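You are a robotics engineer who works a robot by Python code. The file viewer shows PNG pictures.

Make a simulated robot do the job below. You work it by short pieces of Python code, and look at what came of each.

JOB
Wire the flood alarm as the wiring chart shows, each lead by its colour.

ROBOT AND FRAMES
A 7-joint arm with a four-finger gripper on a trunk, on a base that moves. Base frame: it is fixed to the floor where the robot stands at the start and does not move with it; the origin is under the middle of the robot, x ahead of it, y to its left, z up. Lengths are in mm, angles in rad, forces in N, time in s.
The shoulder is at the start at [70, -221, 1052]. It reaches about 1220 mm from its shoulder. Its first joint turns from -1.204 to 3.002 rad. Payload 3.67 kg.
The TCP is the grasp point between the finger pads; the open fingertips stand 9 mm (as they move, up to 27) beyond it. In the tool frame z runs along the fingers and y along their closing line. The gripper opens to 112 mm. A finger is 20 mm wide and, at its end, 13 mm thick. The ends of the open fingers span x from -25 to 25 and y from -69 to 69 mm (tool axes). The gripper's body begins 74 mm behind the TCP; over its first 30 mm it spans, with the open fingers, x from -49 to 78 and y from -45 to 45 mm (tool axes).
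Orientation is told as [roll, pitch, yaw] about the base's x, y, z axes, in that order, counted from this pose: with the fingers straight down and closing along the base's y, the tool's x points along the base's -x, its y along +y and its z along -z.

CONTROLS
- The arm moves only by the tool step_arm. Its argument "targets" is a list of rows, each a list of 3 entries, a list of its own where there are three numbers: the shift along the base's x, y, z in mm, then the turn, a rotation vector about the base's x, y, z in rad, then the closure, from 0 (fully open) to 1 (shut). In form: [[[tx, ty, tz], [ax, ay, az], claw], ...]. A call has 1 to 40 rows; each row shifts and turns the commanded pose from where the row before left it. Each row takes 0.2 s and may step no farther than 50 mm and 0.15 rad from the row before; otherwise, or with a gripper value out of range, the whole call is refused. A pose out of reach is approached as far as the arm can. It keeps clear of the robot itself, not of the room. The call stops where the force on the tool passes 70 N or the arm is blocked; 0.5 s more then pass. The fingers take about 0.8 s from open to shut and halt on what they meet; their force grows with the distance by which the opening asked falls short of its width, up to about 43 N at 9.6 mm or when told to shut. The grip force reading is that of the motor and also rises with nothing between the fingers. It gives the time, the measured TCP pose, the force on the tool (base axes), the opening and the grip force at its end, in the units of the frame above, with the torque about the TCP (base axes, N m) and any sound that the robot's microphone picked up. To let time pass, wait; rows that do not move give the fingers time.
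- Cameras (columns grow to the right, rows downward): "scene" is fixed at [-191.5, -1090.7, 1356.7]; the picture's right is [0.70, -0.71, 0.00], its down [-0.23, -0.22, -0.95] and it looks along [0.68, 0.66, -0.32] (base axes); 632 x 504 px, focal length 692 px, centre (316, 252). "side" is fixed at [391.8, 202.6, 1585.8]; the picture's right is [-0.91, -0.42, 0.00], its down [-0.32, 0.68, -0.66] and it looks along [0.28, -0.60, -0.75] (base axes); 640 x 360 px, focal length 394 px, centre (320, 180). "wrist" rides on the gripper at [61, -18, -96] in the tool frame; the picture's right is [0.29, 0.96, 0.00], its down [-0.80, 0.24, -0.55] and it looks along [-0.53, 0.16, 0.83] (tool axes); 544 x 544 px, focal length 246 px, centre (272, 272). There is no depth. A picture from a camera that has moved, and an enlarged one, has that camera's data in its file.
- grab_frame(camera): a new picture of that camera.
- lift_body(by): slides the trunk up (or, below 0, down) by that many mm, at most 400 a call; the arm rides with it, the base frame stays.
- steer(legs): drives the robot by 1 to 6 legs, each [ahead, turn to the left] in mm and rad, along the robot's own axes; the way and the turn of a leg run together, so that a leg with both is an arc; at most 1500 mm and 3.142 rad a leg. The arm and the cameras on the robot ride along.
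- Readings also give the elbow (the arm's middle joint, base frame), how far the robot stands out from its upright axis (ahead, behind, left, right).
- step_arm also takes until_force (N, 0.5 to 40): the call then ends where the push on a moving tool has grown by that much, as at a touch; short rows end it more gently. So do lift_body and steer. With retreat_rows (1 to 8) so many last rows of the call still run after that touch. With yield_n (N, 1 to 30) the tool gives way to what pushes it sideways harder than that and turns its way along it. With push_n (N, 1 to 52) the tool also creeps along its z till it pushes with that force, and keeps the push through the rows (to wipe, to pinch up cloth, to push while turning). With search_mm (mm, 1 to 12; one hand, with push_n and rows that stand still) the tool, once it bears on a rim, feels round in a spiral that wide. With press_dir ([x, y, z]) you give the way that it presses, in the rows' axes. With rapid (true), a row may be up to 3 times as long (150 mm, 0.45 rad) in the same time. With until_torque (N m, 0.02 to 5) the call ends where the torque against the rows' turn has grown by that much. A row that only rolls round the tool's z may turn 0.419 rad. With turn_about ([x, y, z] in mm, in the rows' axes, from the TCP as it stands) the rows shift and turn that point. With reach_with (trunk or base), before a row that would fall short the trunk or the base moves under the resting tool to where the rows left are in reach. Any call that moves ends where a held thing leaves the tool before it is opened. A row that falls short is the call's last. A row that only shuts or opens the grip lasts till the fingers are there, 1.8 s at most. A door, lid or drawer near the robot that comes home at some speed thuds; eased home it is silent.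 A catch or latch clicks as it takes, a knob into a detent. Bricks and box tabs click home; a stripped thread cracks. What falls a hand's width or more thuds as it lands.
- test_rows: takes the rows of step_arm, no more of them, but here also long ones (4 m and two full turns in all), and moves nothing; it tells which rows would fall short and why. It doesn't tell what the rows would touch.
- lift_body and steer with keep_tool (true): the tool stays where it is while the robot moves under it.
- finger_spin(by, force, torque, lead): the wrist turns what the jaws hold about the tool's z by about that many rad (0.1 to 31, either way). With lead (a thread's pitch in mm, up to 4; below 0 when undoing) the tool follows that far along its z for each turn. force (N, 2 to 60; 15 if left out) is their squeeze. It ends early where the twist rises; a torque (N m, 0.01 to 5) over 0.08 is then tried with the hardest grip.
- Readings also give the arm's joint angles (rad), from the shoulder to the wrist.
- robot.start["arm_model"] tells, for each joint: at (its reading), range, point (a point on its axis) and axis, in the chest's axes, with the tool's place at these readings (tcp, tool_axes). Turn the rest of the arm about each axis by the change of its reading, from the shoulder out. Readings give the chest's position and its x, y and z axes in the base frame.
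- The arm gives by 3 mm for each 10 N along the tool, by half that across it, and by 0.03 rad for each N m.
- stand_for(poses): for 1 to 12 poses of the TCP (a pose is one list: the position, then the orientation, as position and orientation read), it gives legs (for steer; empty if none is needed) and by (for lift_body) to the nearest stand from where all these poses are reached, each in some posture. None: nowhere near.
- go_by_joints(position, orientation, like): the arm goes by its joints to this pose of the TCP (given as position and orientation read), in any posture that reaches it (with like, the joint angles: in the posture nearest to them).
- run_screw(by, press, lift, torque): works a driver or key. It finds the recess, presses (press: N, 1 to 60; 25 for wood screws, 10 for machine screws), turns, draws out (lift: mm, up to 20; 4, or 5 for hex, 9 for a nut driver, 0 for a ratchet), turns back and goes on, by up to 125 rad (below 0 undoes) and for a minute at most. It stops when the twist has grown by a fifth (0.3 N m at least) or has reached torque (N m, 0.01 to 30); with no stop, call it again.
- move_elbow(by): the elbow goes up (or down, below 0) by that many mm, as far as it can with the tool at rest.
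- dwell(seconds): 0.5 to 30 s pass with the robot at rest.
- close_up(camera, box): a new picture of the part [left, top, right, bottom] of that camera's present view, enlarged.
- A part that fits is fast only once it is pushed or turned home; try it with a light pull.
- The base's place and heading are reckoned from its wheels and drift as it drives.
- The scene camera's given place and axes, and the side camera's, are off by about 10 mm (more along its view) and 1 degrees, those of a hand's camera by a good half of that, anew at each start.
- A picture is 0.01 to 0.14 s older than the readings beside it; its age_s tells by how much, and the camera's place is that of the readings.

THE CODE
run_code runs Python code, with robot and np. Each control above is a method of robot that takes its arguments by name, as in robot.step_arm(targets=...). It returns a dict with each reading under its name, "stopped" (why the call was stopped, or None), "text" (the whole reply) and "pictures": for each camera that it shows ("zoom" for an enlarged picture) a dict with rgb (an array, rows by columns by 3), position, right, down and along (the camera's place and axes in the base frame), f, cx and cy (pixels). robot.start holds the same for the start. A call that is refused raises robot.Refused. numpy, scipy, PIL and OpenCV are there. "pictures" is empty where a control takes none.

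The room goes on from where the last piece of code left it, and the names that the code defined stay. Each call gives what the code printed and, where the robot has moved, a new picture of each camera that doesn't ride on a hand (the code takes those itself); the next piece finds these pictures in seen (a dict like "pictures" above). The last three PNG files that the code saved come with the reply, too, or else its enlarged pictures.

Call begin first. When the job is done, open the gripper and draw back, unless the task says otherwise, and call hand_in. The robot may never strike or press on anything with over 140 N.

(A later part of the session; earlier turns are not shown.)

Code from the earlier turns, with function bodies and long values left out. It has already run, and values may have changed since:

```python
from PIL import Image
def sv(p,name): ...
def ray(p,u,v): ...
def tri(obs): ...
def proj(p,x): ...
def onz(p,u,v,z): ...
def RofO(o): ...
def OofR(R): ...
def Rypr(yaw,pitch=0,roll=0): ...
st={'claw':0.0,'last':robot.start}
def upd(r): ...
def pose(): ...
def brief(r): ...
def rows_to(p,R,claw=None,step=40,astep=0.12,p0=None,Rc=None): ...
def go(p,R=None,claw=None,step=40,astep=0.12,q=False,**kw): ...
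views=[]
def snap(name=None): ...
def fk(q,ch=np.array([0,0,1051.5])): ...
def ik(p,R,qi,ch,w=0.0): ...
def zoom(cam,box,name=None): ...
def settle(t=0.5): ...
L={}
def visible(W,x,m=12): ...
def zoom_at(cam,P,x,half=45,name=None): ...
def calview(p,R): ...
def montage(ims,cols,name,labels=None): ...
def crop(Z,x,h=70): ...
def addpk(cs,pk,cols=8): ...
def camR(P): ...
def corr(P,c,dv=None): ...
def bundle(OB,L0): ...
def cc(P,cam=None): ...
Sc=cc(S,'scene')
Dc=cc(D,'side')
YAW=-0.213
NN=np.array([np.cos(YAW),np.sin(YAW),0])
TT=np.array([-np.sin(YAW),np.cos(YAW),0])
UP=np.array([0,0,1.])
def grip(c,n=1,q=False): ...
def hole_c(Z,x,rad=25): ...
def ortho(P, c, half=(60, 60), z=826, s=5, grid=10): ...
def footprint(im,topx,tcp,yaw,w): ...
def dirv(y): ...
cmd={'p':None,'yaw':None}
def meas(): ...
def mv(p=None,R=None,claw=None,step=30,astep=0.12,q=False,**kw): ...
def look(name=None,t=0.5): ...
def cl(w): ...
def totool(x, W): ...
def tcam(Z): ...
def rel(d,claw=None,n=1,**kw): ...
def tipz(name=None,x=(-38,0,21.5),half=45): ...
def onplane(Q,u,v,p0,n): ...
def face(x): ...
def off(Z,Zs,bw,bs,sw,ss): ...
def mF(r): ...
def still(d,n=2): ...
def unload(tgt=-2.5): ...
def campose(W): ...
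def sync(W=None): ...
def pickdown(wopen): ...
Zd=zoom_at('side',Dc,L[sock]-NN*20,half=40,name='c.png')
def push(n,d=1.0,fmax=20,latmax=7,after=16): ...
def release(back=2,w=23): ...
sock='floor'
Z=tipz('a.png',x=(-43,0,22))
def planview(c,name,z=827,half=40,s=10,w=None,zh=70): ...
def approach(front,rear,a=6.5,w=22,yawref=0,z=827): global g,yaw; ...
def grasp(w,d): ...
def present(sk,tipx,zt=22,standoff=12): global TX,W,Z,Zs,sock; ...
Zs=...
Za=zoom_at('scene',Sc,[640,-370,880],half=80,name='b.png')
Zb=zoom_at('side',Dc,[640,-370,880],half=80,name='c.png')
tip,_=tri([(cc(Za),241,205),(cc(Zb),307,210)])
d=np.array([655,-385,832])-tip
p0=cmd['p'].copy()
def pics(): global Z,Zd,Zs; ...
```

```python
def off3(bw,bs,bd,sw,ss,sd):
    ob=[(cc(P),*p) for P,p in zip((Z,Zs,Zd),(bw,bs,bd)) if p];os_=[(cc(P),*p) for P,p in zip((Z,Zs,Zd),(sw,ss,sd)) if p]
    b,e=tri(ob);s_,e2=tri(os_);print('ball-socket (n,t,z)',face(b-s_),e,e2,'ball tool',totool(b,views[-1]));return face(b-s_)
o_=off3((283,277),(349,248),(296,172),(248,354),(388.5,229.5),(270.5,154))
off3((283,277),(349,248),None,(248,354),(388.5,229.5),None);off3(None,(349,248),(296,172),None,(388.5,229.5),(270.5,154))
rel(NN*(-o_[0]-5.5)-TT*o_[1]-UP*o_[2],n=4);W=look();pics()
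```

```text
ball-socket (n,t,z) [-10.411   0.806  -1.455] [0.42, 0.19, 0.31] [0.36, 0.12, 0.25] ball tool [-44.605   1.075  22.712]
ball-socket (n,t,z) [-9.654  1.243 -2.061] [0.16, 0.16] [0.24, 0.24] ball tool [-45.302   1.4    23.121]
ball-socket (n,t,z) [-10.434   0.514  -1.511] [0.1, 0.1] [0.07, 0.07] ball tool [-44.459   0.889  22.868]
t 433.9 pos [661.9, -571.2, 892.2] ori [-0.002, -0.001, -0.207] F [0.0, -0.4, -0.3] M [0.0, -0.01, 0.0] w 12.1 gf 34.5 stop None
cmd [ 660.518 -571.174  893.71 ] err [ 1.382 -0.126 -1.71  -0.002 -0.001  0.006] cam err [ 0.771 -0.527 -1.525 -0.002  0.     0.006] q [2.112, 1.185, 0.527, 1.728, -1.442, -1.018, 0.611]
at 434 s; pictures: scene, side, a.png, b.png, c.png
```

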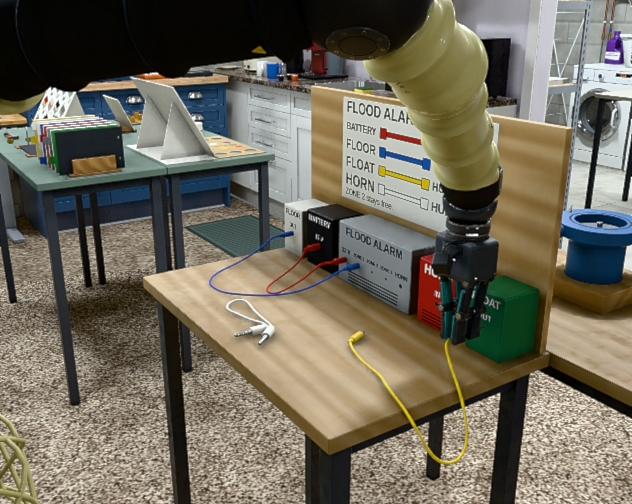

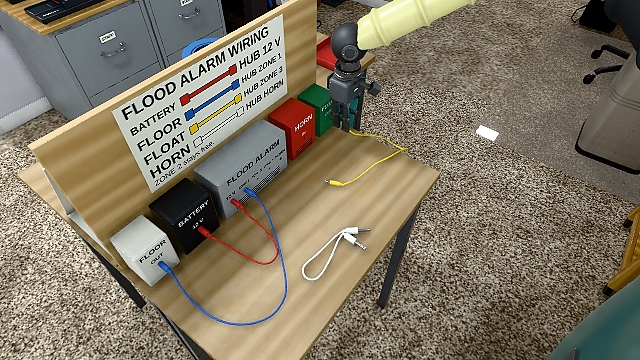

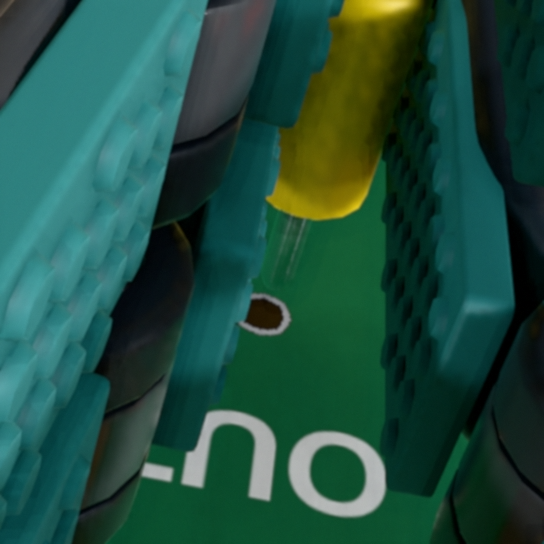

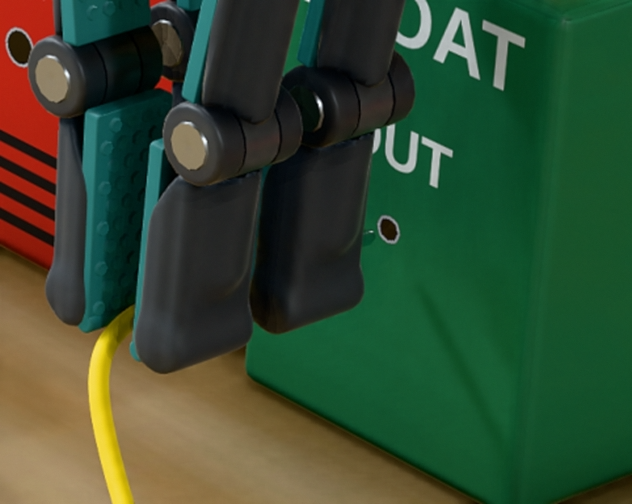

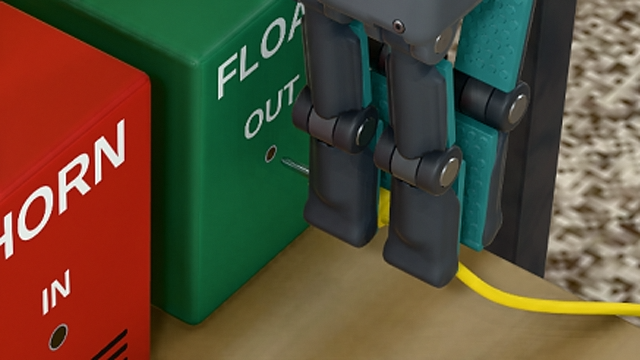

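```python
Zt=tipz(None,x=(-30,0,21),half=60)
def conv(Za,p,Zb): return ((p[0]-Za['cx'])/Za['f']*Zb['f']+Zb['cx'],(p[1]-Za['cy'])/Za['f']*Zb['f']+Zb['cy'])
bw=conv(Zt,(255,347),Z);print(bw)
o_=off3(bw,(368,237),(285,162),(264,314),(388.5,229.5),(270.5,154))
rel(NN*1-TT*o_[1]*0.8-UP*o_[2]*0.8)
push(12,fmax=5)
W=look();pics()
```

```text
(279.5930086268871, 275.31155643422005)
ball-socket (n,t,z) [-5.711  0.168 -0.138] [0.08, 0.08, 0.15] [0.18, 0.14, 0.13] ball tool [-44.46    0.901  22.239]
t 435.1 pos [661.5, -571.7, 893.0] ori [-0.002, -0.001, -0.207] F [0.3, -0.1, 0.3] M [0.0, 0.0, -0.02] w 12.1 gf 34.9 stop None
0 gap 48.8 [-417.768  892.6  ] F [-0.131 -0.008 -0.33 ] M [-0.01, 0.04, -0.03] w 12.1  
1 gap 49.0 [-418.006  892.5  ] F [0.246 0.422 0.05 ] M [0.02, -0.02, 0.02] w 12.1  
2 gap 47.5 [-417.884  893.3  ] F [ 0.452  0.087 -0.49 ] M [-0.01, 0.0, -0.04] w 12.1  
3 gap 46.5 [-417.359  892.8  ] F [ 0.056 -0.305 -0.19 ] M [0.01, 0.02, 0.03] w 12.1  
4 gap 43.9 [-419.456  892.6  ] F [ 0.204 -0.14  -0.28 ] M [-0.01, 0.0, 0.03] w 12.1  
5 gap 42.3 [-418.196  891.3  ] F [-0.685  0.517 -1.68 ] M [0.01, 0.1, 0.0] w 12.1  
6 gap 42.1 [-418.251  891.3  ] F [-2.395  0.239 -0.62 ] M [0.02, 0.07, 0.0] w 12.1  
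7 gap 41.3 [-418.277  891.9  ] F [-3.04   1.378 -3.   ] M [0.04, 0.18, 0.03] w 12.1  
8 gap 40.7 [-418.367  891.8  ] F [-4.629  1.864 -0.87 ] M [0.08, 0.13, 0.09] w 12.1  
9 gap 40.0 [-417.688  891.4  ] F [-3.04   1.092 -0.77 ] M [0.08, 0.08, 0.1] w 12.1  
10 gap 38.4 [-418.37  892.  ] F [-3.06   1.753 -0.94 ] M [0.07, 0.1, 0.05] w 12.1  
11 gap 37.9 [-418.362  892.1  ] F [-3.946  1.643 -0.07 ] M [0.04, 0.09, 0.04] w 12.1  
cmd [ 673.195 -574.054  893.82 ] err [ 0.305  0.354 -1.72   0.001  0.001  0.009] cam err [-1.029  0.382 -1.23  -0.     0.003  0.009] q [2.094, 1.162, 0.536, 1.695, -1.41, -1.012, 0.585]
at 444 s; pictures: scene, side, a.png, b.png, c.png
```

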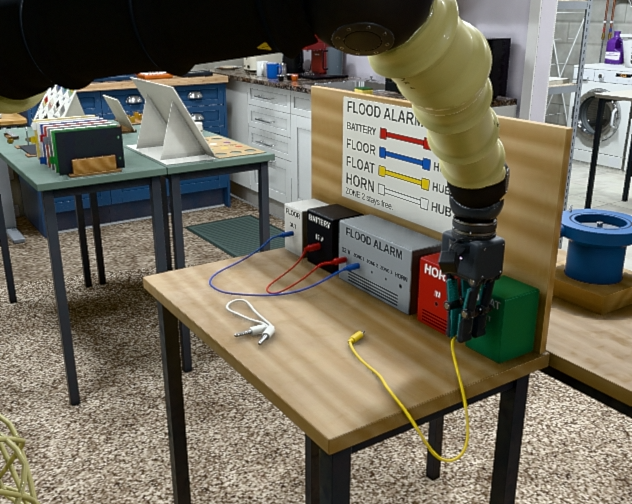

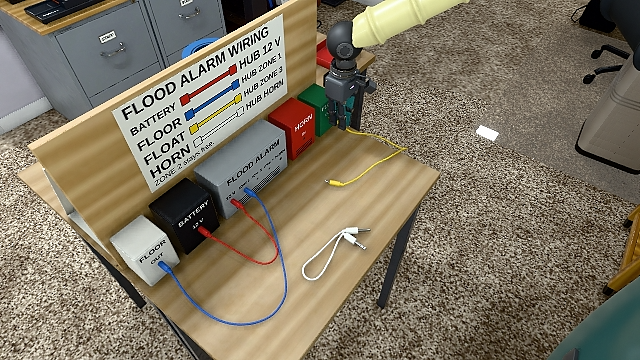

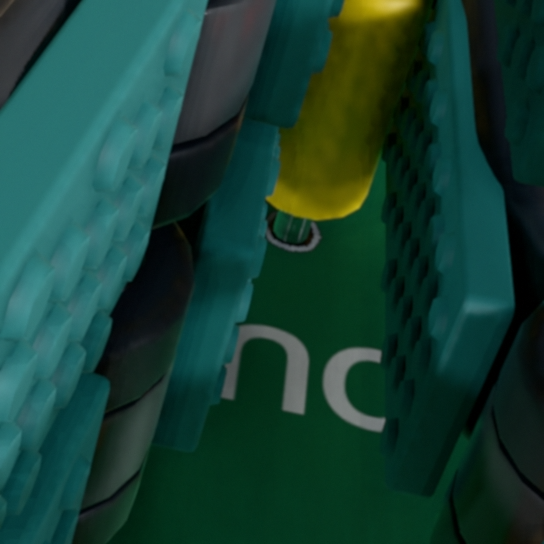

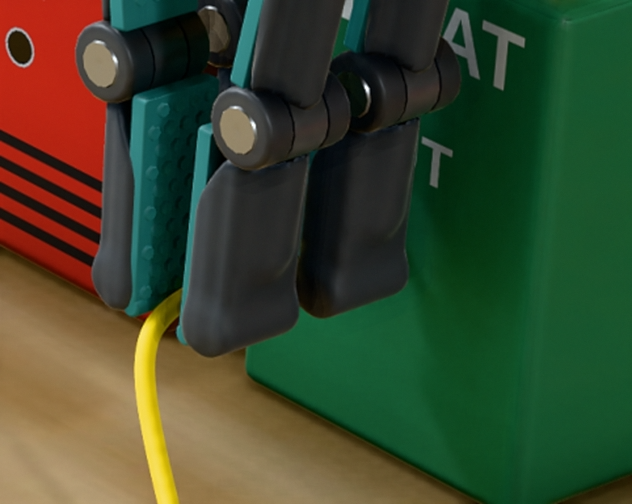

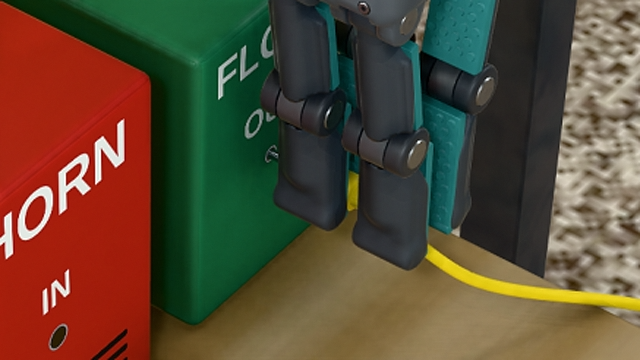

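```python
still(TT*0.4)
sn=push(18,fmax=20,after=14);print(sn)
if sn:
    release(2,w=22)
    Zs=zoom_at('scene',Sc,L[sock]-NN*20,half=40,name='a.png')
    c=onz(Dc,336,183,827);print(c)
    mv([c[0]-15,c[1]-4,950],Rypr(0.25),claw=0.5,q=True);mv([c[0]-15,c[1]-4,895],q=True);W=look('b.png');sync()
    c=c+[-10,-3,0];tw=planview(c,'c.png')
```

```text
0 gap 38.6 [-417.707  892.1  ] F [-4.738  0.101 -0.01 ] M [0.02, 0.11, -0.03] w 12.1  
1 gap 38.3 [-417.643  892.1  ] F [-6.387 -1.361  0.32 ] M [0.01, 0.14, -0.03] w 12.1  
2 gap 38.2 [-417.622  892.1  ] F [-6.507 -1.09   0.53 ] M [0.0, 0.18, -0.06] w 12.1  
3 gap 36.9 [-419.072  891.6  ] F [-8.141 -1.198  0.74 ] M [0.03, 0.15, -0.09] w 12.1  
4 gap 36.6 [-419.107  891.8  ] F [-10.41   -1.679  -0.75 ] M [0.01, 0.26, -0.06] w 12.1  
5 gap 35.0 [-417.337  892.6  ] F [-12.432  -0.233   0.76 ] M [0.03, 0.26, -0.02] w 12.1  
6 gap 33.3 [-418.8  891.7] F [-9.363 -0.419 -0.27 ] M [0.02, 0.18, 0.01] w 12.1  
7 gap 32.4 [-418.295  892.3  ] F [-8.335 -0.063 -1.32 ] M [0.09, 0.18, 0.02] w 12.1  snap
8 gap 31.1 [-417.923  893.4  ] F [-10.01    0.158   0.39 ] M [0.07, 0.21, -0.01] w 12.1  
9 gap 31.1 [-417.923  893.4  ] F [-13.313  -0.322   0.27 ] M [0.03, 0.22, -0.01] w 12.1  
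10 gap 31.1 [-417.923  893.4  ] F [-12.968  -0.4     0.96 ] M [0.03, 0.27, -0.02] w 12.1  
11 gap 31.0 [-417.999  893.5  ] F [-15.726   0.333   0.89 ] M [0.11, 0.23, 0.0] w 12.1  
True
unl 3 [ 786.316 -417.923  893.4  ] [-13.479  -0.265   0.18 ] None
unl 2.7 [ 786.218 -417.944  893.2  ] [-3.748 -0.361 -0.54 ] None
unl 0.7 [ 786.099 -417.867  893.1  ] [-0.732 -0.967 -0.9  ] None
t 456.4 pos [680.4, -574.0, 890.9] ori [0.005, 0.003, -0.212] F [-0.3, -0.3, -0.5] M [0.0, -0.01, -0.01] w 21.3 gf 0.0 stop None
t 458.4 pos [679.1, -574.5, 937.4] ori [0.005, 0.003, -0.212] F [-0.7, 0.7, 0.2] M [0.0, 0.01, 0.02] w 21.3 gf 0.1 stop None
cmd [ 637.659 -565.959  953.82 ] err [ 0.141  0.659 -2.52   0.006  0.002  0.001] cam err [ 0.357 -0.322 -1.561  0.006  0.001  0.001] q [2.248, 1.278, 0.534, 1.817, -1.471, -1.159, 0.632]
[ 608.929 -405.71   827.   ]
cmd [ 593.929 -409.71   895.   ] err [ 2.271  1.61   1.1   -0.003 -0.001  0.005] cam err [ 1.266  0.96   2.473 -0.005 -0.001  0.004] q [2.119, 1.11, 0.534, 2.058, -1.607, -0.995, 0.581]
at 463 s; pictures: scene, side, a.png, b.png, c.png
```

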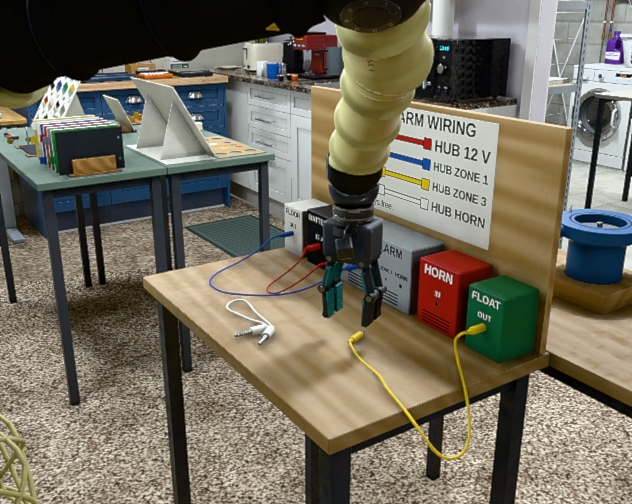

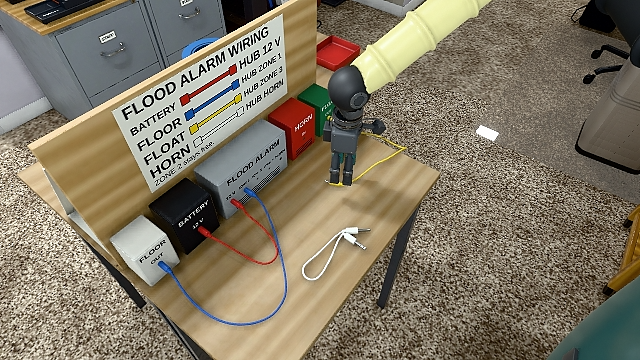

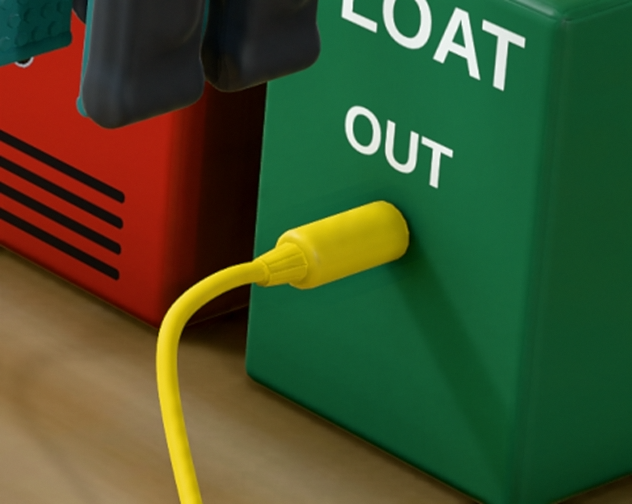

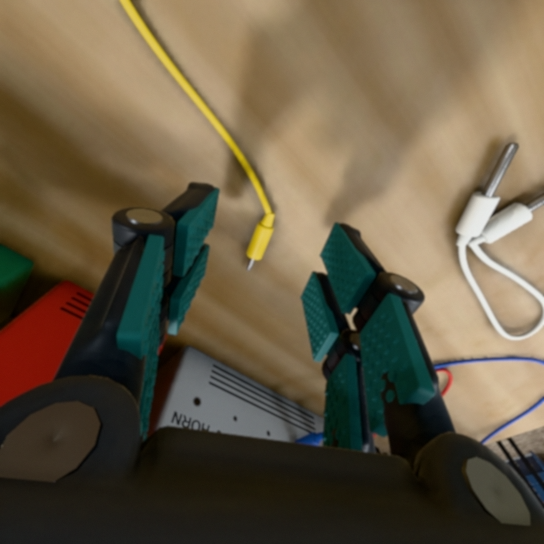

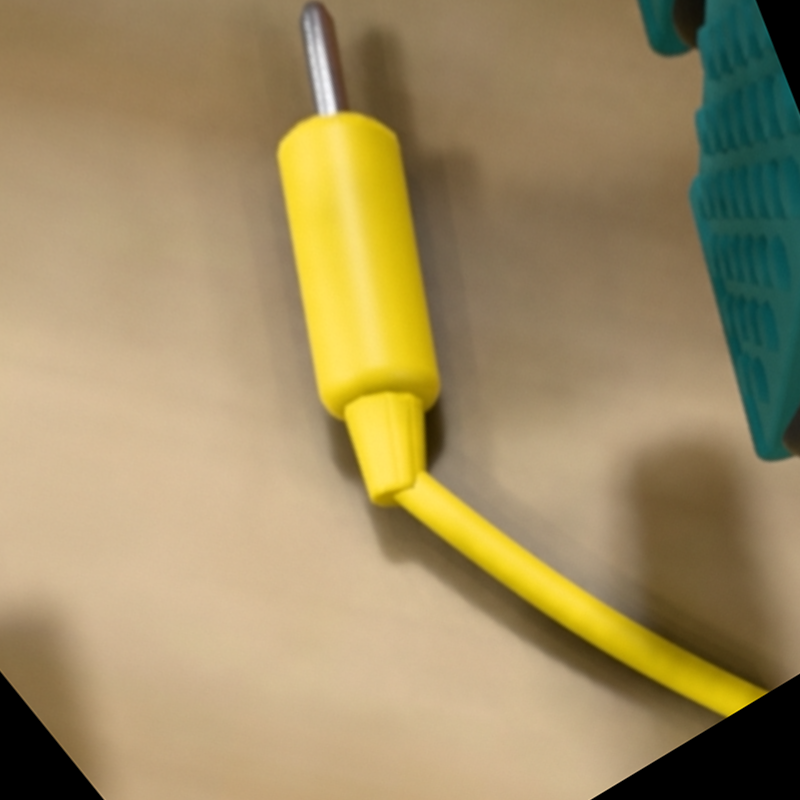

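```python
fr,re_=tw(335,138),tw(380,405);ax=(fr-re_)/np.linalg.norm(fr-re_);cen=fr-ax*16.5
yaw=0.52;g=cen-dirv(yaw)*15
im=np.array(Image.open('c.png'));tp=lambda p:(int(round((c[1]+40-p[1])*10)),int(round((c[0]+40-p[0])*10)))
footprint(im,tp,g,yaw,32);Image.fromarray(im).save('b.png')
mv([g[0],g[1],870],Rypr(yaw),claw=cl(32),q=True,step=15);grip(cl(32),q=True);W=look()
tw=planview(g+dirv(yaw)*5,'a.png',w=32)
```

```text
cmd [ 595.841 -412.406  870.   ] err [ 0.359 -0.994 -0.5    0.004 -0.    -0.007] cam err [-0.6   -1.267  0.55   0.002 -0.003 -0.007] q [2.065, 1.101, 0.536, 2.032, -1.632, -0.949, 0.321]
at 464 s; pictures: scene, side, b.png, a.png
```

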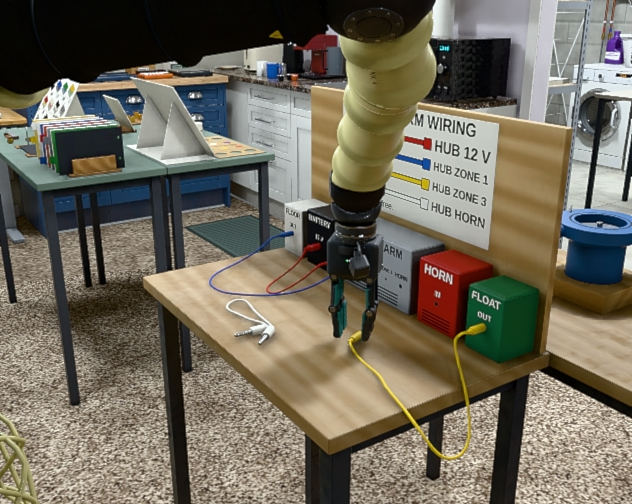

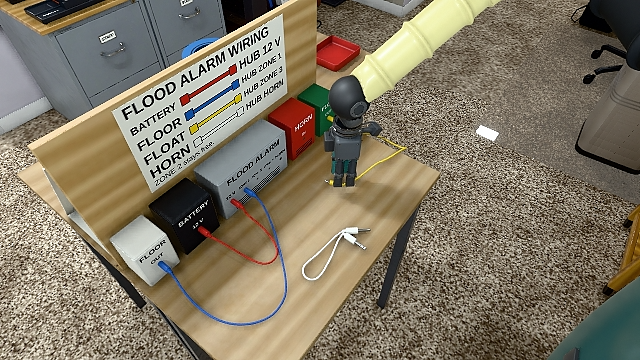

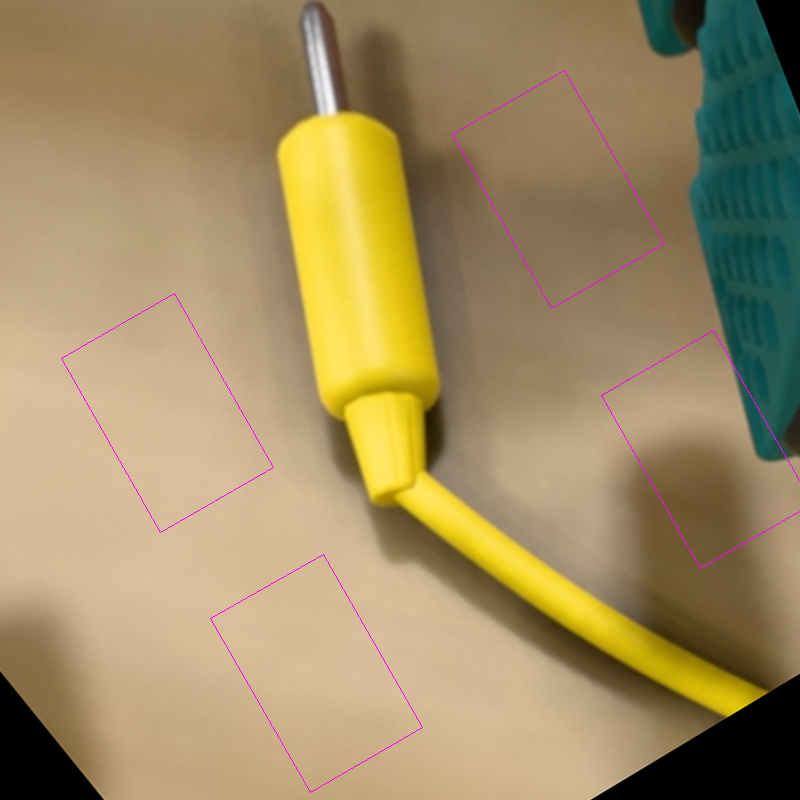

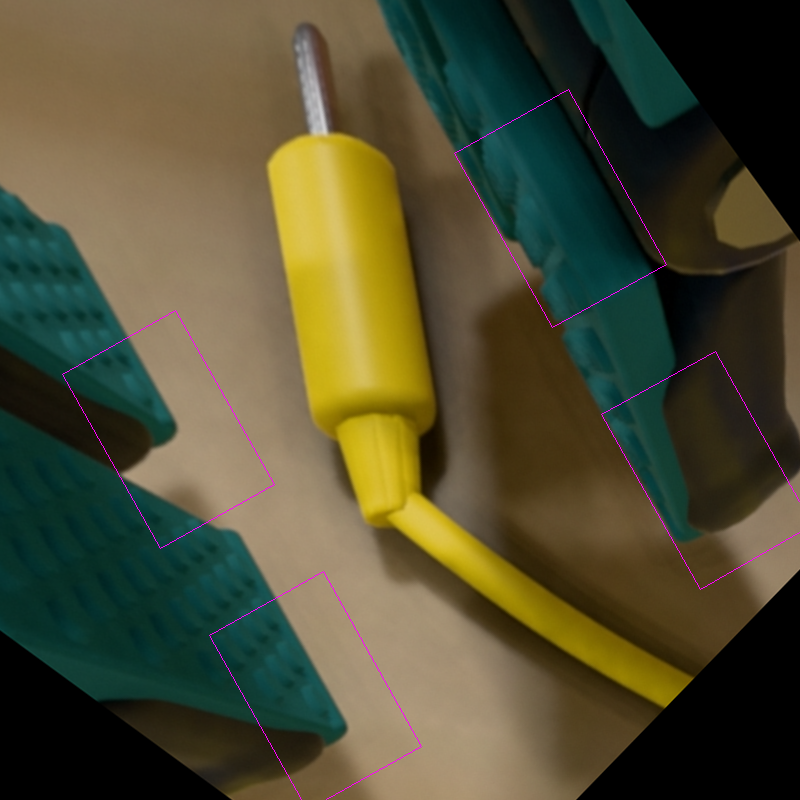

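```python
rel([0.2,0.9,0],claw=cl(29))
pickdown(29);W=look();tipz('a.png',x=(-20,0,21),half=70)
for w in (24,19,15): grip(cl(w),q=True)
grip(cl(2.5),2);W=look();sync()
Zg=tipz('b.png',x=(-30,0,21),half=60)
zoom_at('side',Dc,cmd['p']+[20,10,-10],half=53,name='c.png');
```

```text
t 465.0 pos [596.7, -412.6, 868.8] ori [0.004, -0.005, 0.519] F [0.1, 0.4, -0.7] M [-0.01, -0.01, -0.02] w 29.2 gf 0.1 stop None
t 468.7 pos [594.8, -412.4, 845.9] ori [0.002, -0.003, 0.519] F [0.3, 0.4, 0.9] M [-0.01, 0.02, 0.02] w 29.2 gf 0.1 stop stopped in row 12: the force on the tool changed by as much as was asked; the commanded pose now lies on the row's line, as far along as the tool got
t 469.0 pos [594.8, -412.4, 845.9] ori [0.002, -0.003, 0.519] F [0.6, -0.4, 0.5] M [0.0, 0.01, 0.04] w 29.2 gf 0.2 stop None
cmd [ 594.8 -412.4  846.9] err [ 0.     0.    -1.     0.003 -0.002 -0.001] cam err [ 0.479 -1.129  1.495  0.004 -0.003 -0.   ] q [2.019, 1.084, 0.536, 2.012, -1.651, -0.913, 0.328]
t 472.3 pos [596.8, -412.9, 848.4] ori [0.005, -0.005, 0.519] F [-0.9, -0.8, 0.2] M [0.01, -0.03, 0.03] w 11.7 gf 31.3 stop None
cmd [ 594.8 -412.4  846.9] err [ 2.    -0.5    1.6    0.007 -0.002 -0.001] cam err [ 1.848 -0.073  2.113  0.007  0.001 -0.002] q [2.019, 1.084, 0.536, 2.012, -1.646, -0.911, 0.325]
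at 473 s; pictures: scene, side, a.png, b.png, c.png
```

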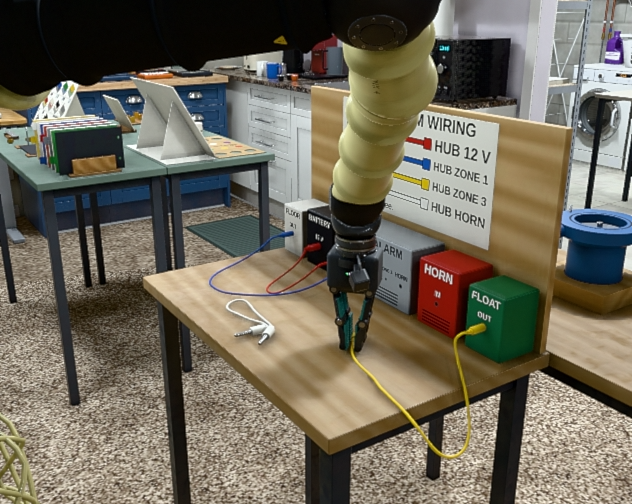

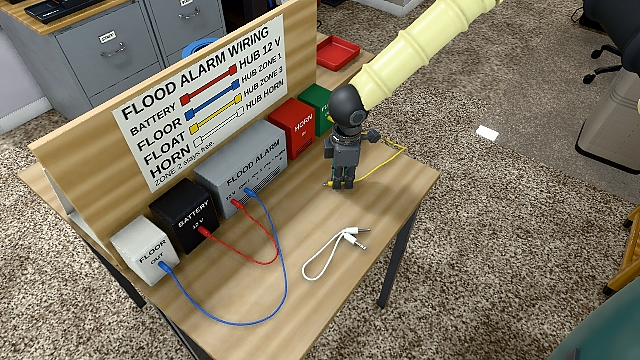

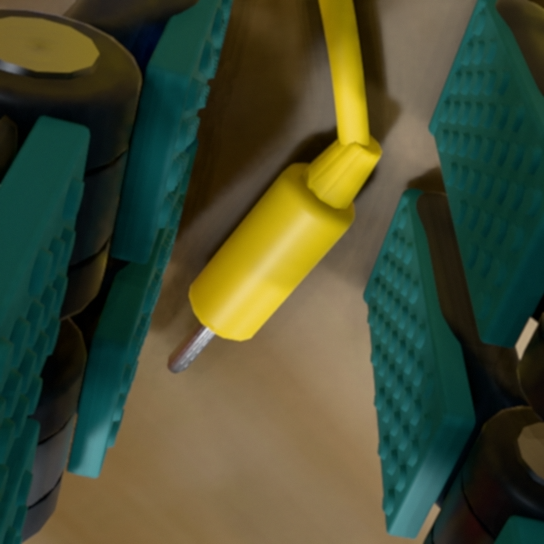

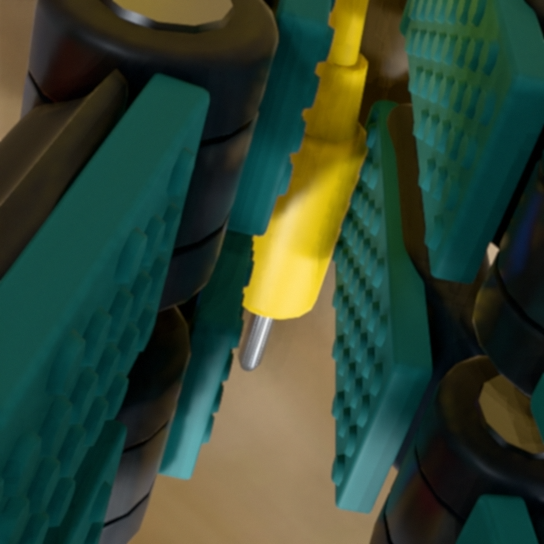

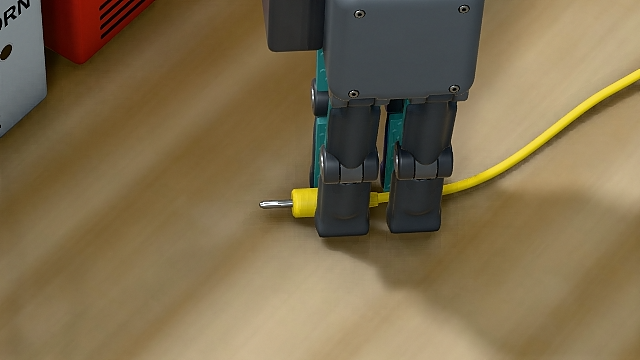

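```python
mv(cmd['p']+UP*80,step=12,q=True);mv([560,-330,1170],Rypr(0.7),step=12,q=True);settle()
sv(robot.grab_frame(camera='scene')['pictures']['scene'],'d.png')
mv([600,-310,1020],Rypr(0.3),step=10,q=True);settle()
```

```text
at 484 s; pictures: scene, side, d.png
```

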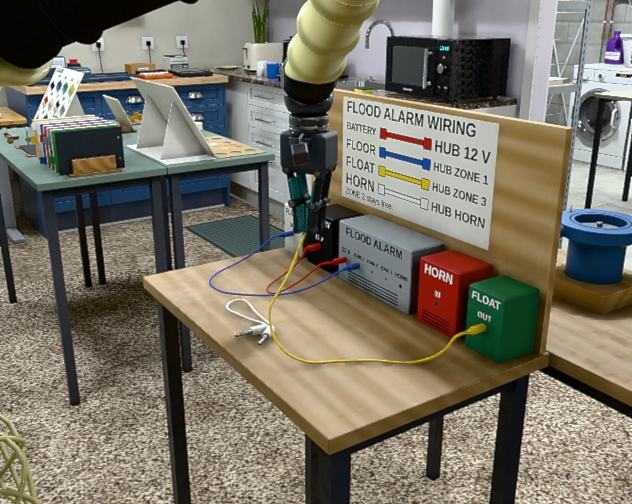

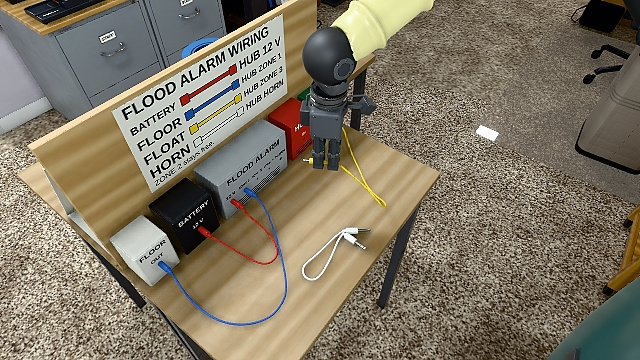

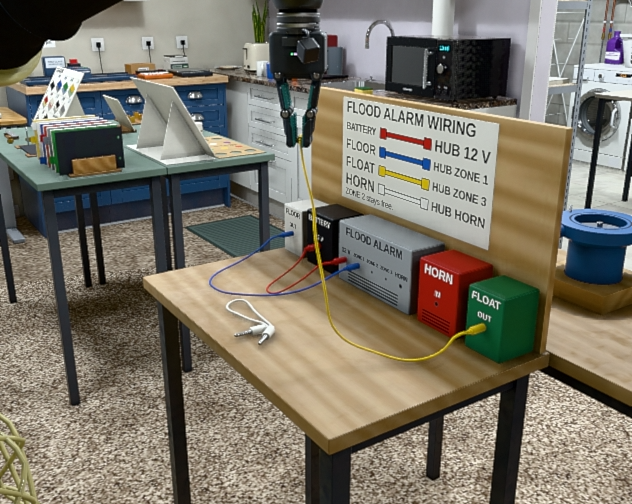

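```python
mv([660,-320,940],Rypr(-0.1),step=10,q=True)
present('z3',47);print(conv(Zg,(249,361),Z))
```

```text
cmd [ 685.265 -326.52   900.07 ] err [-1.165  0.02   0.63  -0.001  0.    -0.002] cam err [-2.227 -1.439  0.755 -0.003  0.001 -0.001] q [2.019, 0.843, 0.62, 1.899, -1.449, -0.918, 1.087]
cmd [ 704.813 -330.748  892.07 ] err [ 0.287  0.848 -0.47  -0.001  0.002 -0.002] cam err [ 0.327  0.37  -0.906 -0.002  0.002 -0.002] q [1.979, 0.822, 0.644, 1.836, -1.426, -0.916, 1.047]
(277.59264917325663, 275.87906182602444)
at 491 s; pictures: scene, side, a.png, b.png, c.png
```

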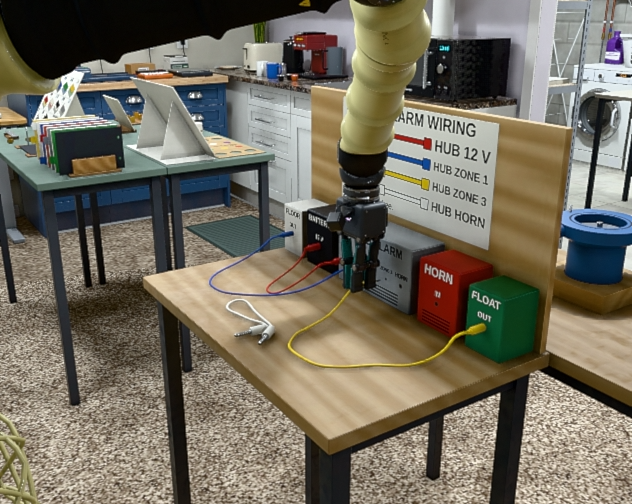

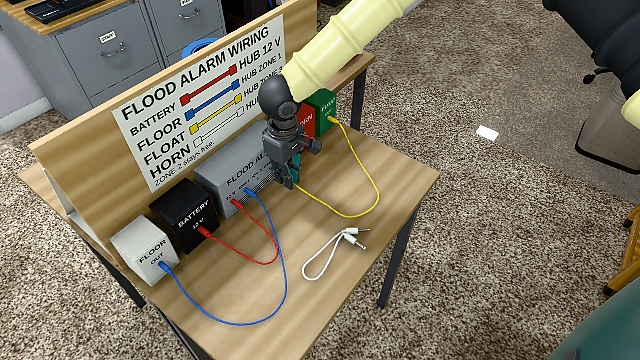

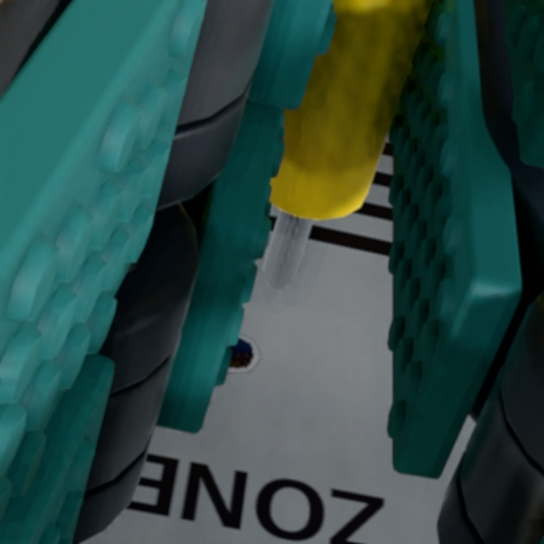

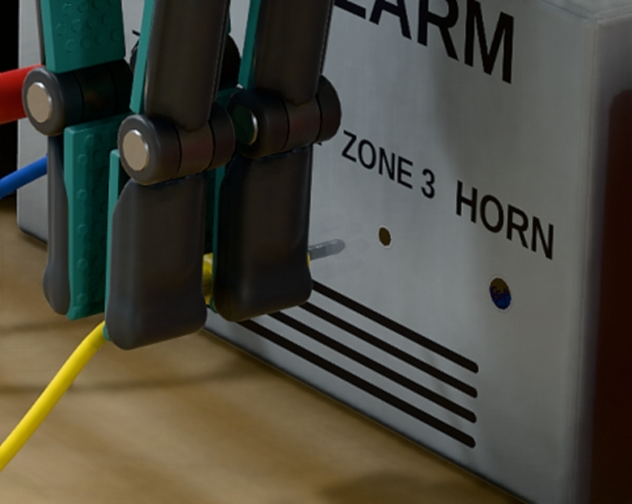

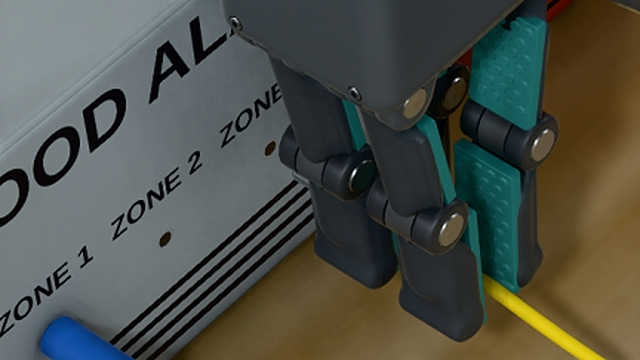

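```python
o_=off3((278,276),(339,246),None,(233,354),(385,237),None)
rel(NN*(-o_[0]-5.5)-TT*o_[1]-UP*o_[2],n=4);W=look();pics()
```

```text
ball-socket (n,t,z) [-12.054   2.075  -0.258] [0.03, 0.03] [0.01, 0.01] ball tool [-45.68    0.48   20.588]
t 492.0 pos [711.7, -333.4, 890.8] ori [-0.001, 0.002, -0.215] F [0.5, -0.4, -0.5] M [0.04, -0.02, -0.03] w 11.7 gf 31.3 stop None
cmd [ 710.78  -334.161  892.328] err [ 1.02   0.761 -1.528 -0.001  0.002 -0.002] cam err [ 0.296 -0.132 -0.941 -0.002  0.002 -0.002] q [1.976, 0.82, 0.646, 1.819, -1.415, -0.918, 1.03]
at 492 s; pictures: scene, side, a.png, b.png, c.png
```

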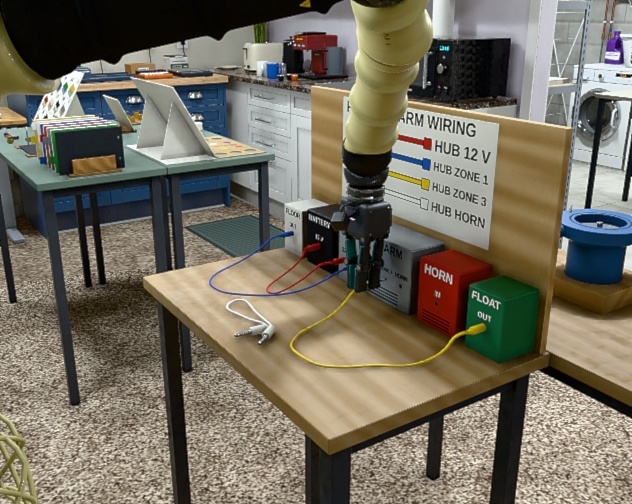

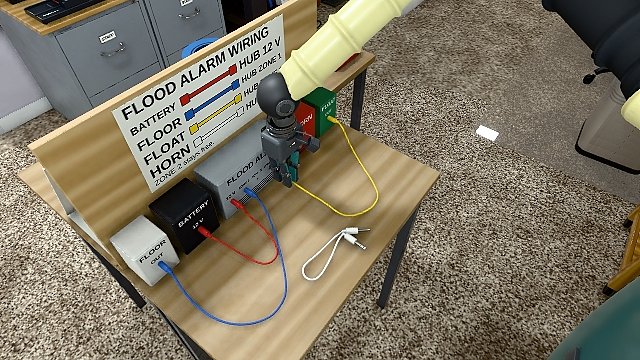

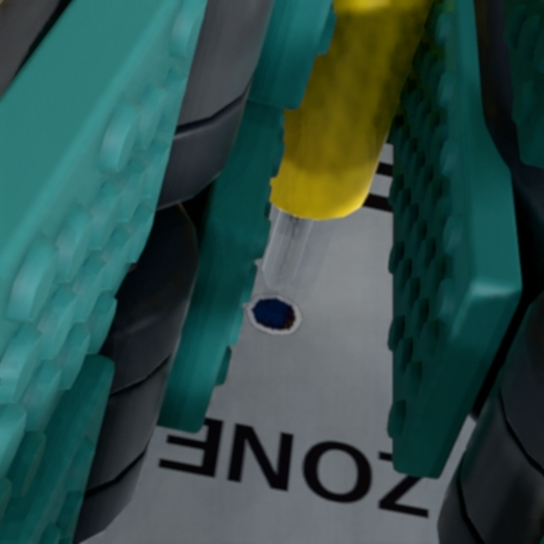

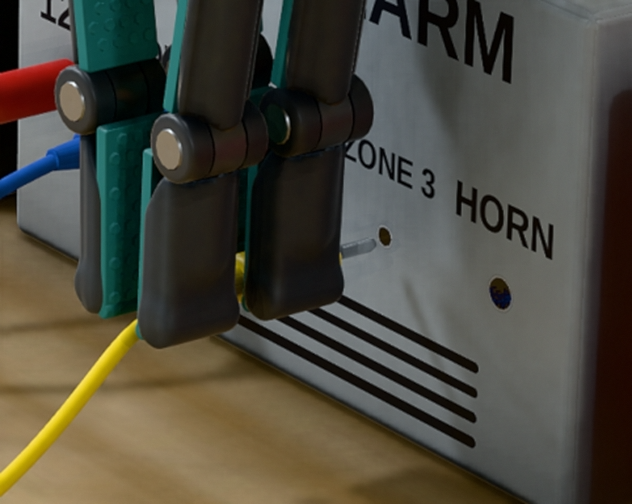

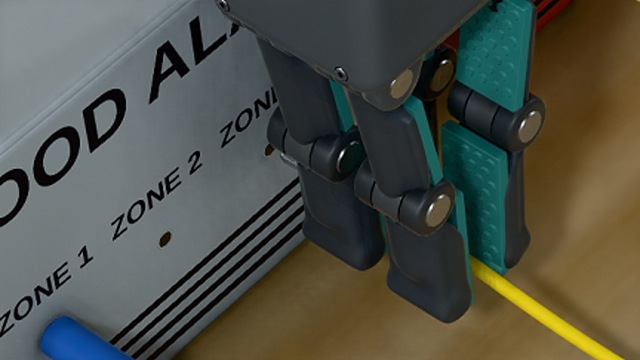

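```python
o_=off3((278,276),(370,245),None,(274,314),(385,237),None)
rel(NN*1-TT*o_[1]*0.8-UP*o_[2]*0.8)
push(12,fmax=5)
W=look();pics()
```

```text
ball-socket (n,t,z) [-4.936 -0.709 -0.599] [0.06, 0.06] [0.05, 0.05] ball tool [-46.365   0.587  21.344]
t 492.9 pos [713.8, -333.9, 891.7] ori [-0.001, 0.002, -0.215] F [0.1, -0.8, 0.3] M [-0.02, 0.0, 0.02] w 11.7 gf 31.3 stop None
0 gap 49.3 [-175.517  892.   ] F [-0.007 -0.063 -0.13 ] M [-0.02, 0.02, 0.0] w 11.7  
1 gap 49.0 [-175.14  892.  ] F [-0.069  0.036 -0.13 ] M [-0.02, 0.0, 0.01] w 11.7  
2 gap 47.1 [-174.424  892.5  ] F [-0.052  0.05  -0.1  ] M [0.0, 0.0, -0.02] w 11.7  
3 gap 45.5 [-174.064  892.3  ] F [ 0.015 -0.068 -0.12 ] M [-0.01, 0.02, 0.01] w 11.7  
4 gap 45.5 [-174.476  891.7  ] F [-1.052 -1.189  0.03 ] M [-0.01, -0.02, -0.08] w 11.7  
5 gap 44.5 [-174.991  891.8  ] F [-1.365 -2.157  0.85 ] M [-0.08, -0.04, -0.13] w 11.7  
6 gap 44.1 [-175.005  891.8  ] F [-1.995 -1.751  1.34 ] M [-0.04, -0.01, -0.1] w 11.7  
7 gap 42.5 [-174.135  892.1  ] F [-3.245 -1.981  0.06 ] M [-0.05, 0.11, -0.11] w 11.7  
8 gap 42.5 [-174.038  892.1  ] F [-3.239 -2.194 -0.27 ] M [-0.03, 0.08, -0.11] w 11.7  
9 gap 41.6 [-173.435  891.1  ] F [-2.548 -2.362 -0.53 ] M [-0.03, 0.08, -0.13] w 11.7  
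10 gap 40.1 [-174.333  892.4  ] F [-2.95  -3.247 -0.32 ] M [-0.02, 0.09, -0.12] w 11.7  
11 gap 39.1 [-173.926  891.7  ] F [-5.078 -3.155 -0.9  ] M [-0.03, 0.14, -0.15] w 11.7  
cmd [ 723.606 -336.355  892.807] err [ 0.694  1.755 -1.107 -0.002  0.006 -0.004] cam err [-1.281  1.989 -0.367 -0.004  0.005 -0.005] q [1.969, 0.805, 0.651, 1.785, -1.389, -0.923, 1.007]
at 502 s; pictures: scene, side, a.png, b.png, c.png
```

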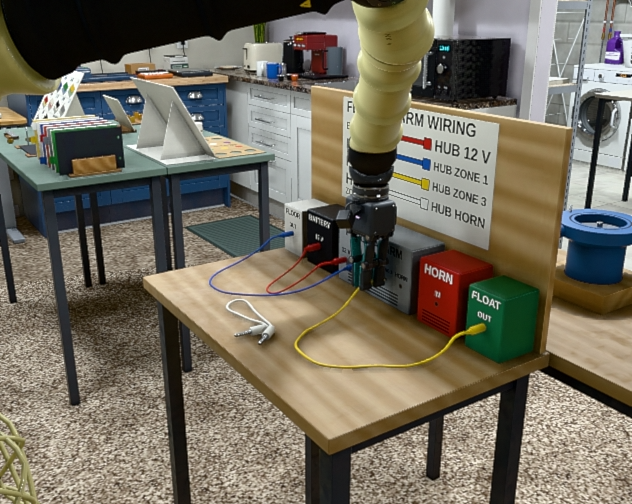

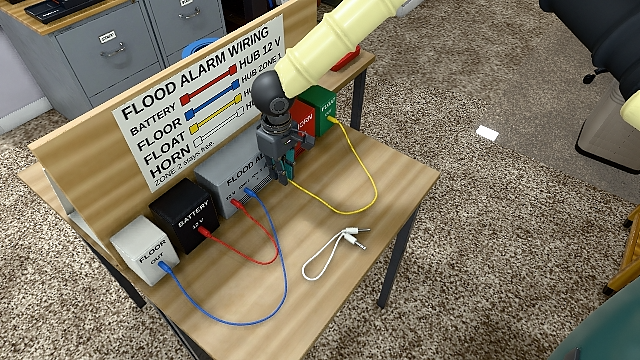

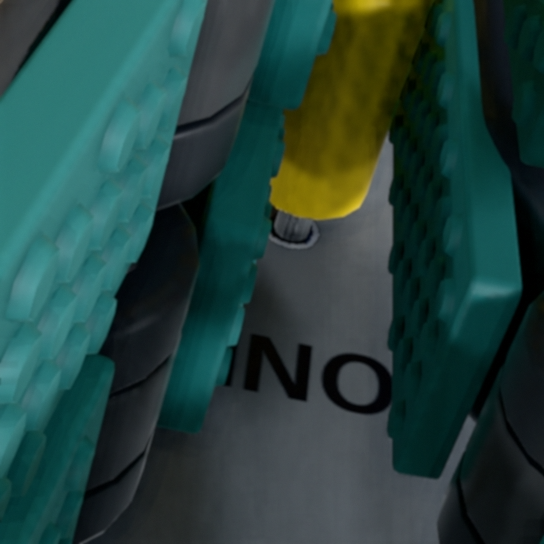

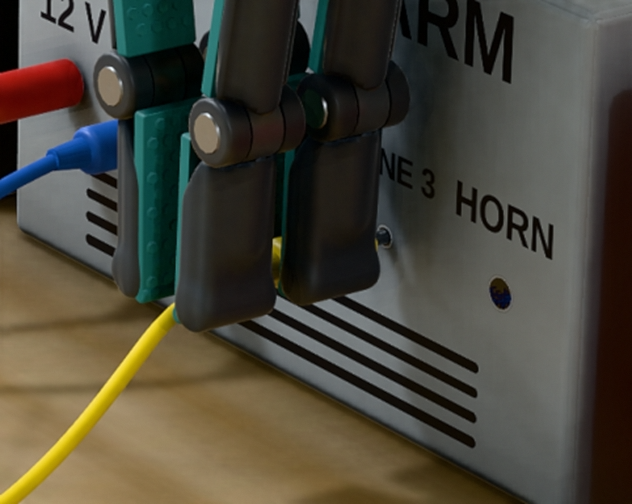

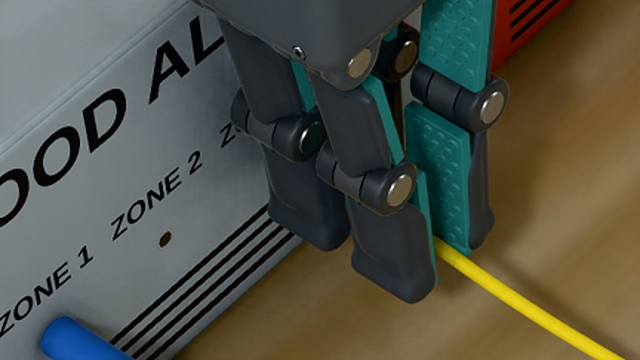

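```python
still(-TT*1.0)
sn=push(18,fmax=20,after=14);print(sn)
if sn:
    release(2,w=22)
    Zs=zoom_at('scene',Sc,L[sock]-NN*20,half=40,name='a.png')
    mv([510,-265,950],Rypr(YAW),claw=0.0,q=True);mv([510,-265,900],q=True);W=look('b.png');sync()
    c=np.array([520,-265,828.]);tw=planview(c,'c.png',z=828,half=70,s=6,zh=130)
```

```text
0 gap 39.1 [-174.22  891.7 ] F [-4.777 -0.716 -0.69 ] M [0.04, 0.14, -0.06] w 11.7  
1 gap 38.7 [-174.352  891.7  ] F [-5.243  0.114 -0.37 ] M [0.07, 0.14, 0.04] w 11.7  
2 gap 39.0 [-172.767  892.1  ] F [-8.792 -0.08  -0.28 ] M [0.02, 0.16, -0.03] w 11.7  
3 gap 38.6 [-172.78  892.2 ] F [-9.922 -0.529 -0.33 ] M [0.05, 0.22, 0.01] w 11.7  
4 gap 37.5 [-174.706  892.2  ] F [-11.509   0.703  -0.49 ] M [0.07, 0.24, 0.02] w 11.7  
5 gap 35.9 [-174.563  891.9  ] F [-8.903 -0.892 -1.26 ] M [0.01, 0.21, -0.03] w 11.7  
6 gap 33.7 [-174.901  891.7  ] F [-8.952 -0.616 -0.32 ] M [0.07, 0.23, -0.02] w 11.7  snap
7 gap 33.2 [-174.893  891.7  ] F [-10.13   -0.186  -0.81 ] M [0.02, 0.24, -0.02] w 11.7  
8 gap 33.2 [-174.893  891.7  ] F [-11.581  -0.336  -0.84 ] M [0.05, 0.23, -0.08] w 11.7  
9 gap 34.1 [-174.573  890.8  ] F [-14.878  -1.223  -0.5  ] M [0.04, 0.33, -0.05] w 11.7  
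True
unl 3 [ 783.596 -174.497  890.5  ] [-8.222 -0.868  0.81 ] None
unl 1.4 [ 783.519 -174.616  890.5  ] [-5.024 -0.186 -0.49 ] None
unl 0.7 [ 783.519 -174.616  890.5  ] [-1.726  0.363 -1.42 ] None
t 513.1 pos [729.1, -337.6, 891.3] ori [-0.002, 0.005, -0.213] F [0.0, -0.5, 0.8] M [0.0, 0.01, 0.0] w 21.7 gf 0.2 stop None
t 515.3 pos [727.2, -335.8, 935.7] ori [-0.002, 0.005, -0.213] F [0.2, 0.4, 0.2] M [-0.01, 0.0, -0.01] w 21.7 gf 0.1 stop None
cmd [ 687.103 -329.483  952.807] err [ 1.197  1.383 -0.507 -0.001  0.005  0.   ] cam err [ 0.528  0.037 -0.1    0.     0.006 -0.001] q [2.098, 0.866, 0.639, 1.915, -1.386, -0.993, 1.047]
cmd [ 510. -265.  900.] err [ 2.3    1.8   -1.3   -0.002 -0.004 -0.001] cam err [ 0.064  1.672 -0.59  -0.004 -0.     0.001] q [2.086, 0.897, 0.539, 2.314, -1.759, -0.915, 1.529]
at 520 s; pictures: scene, side, a.png, b.png, c.png
```

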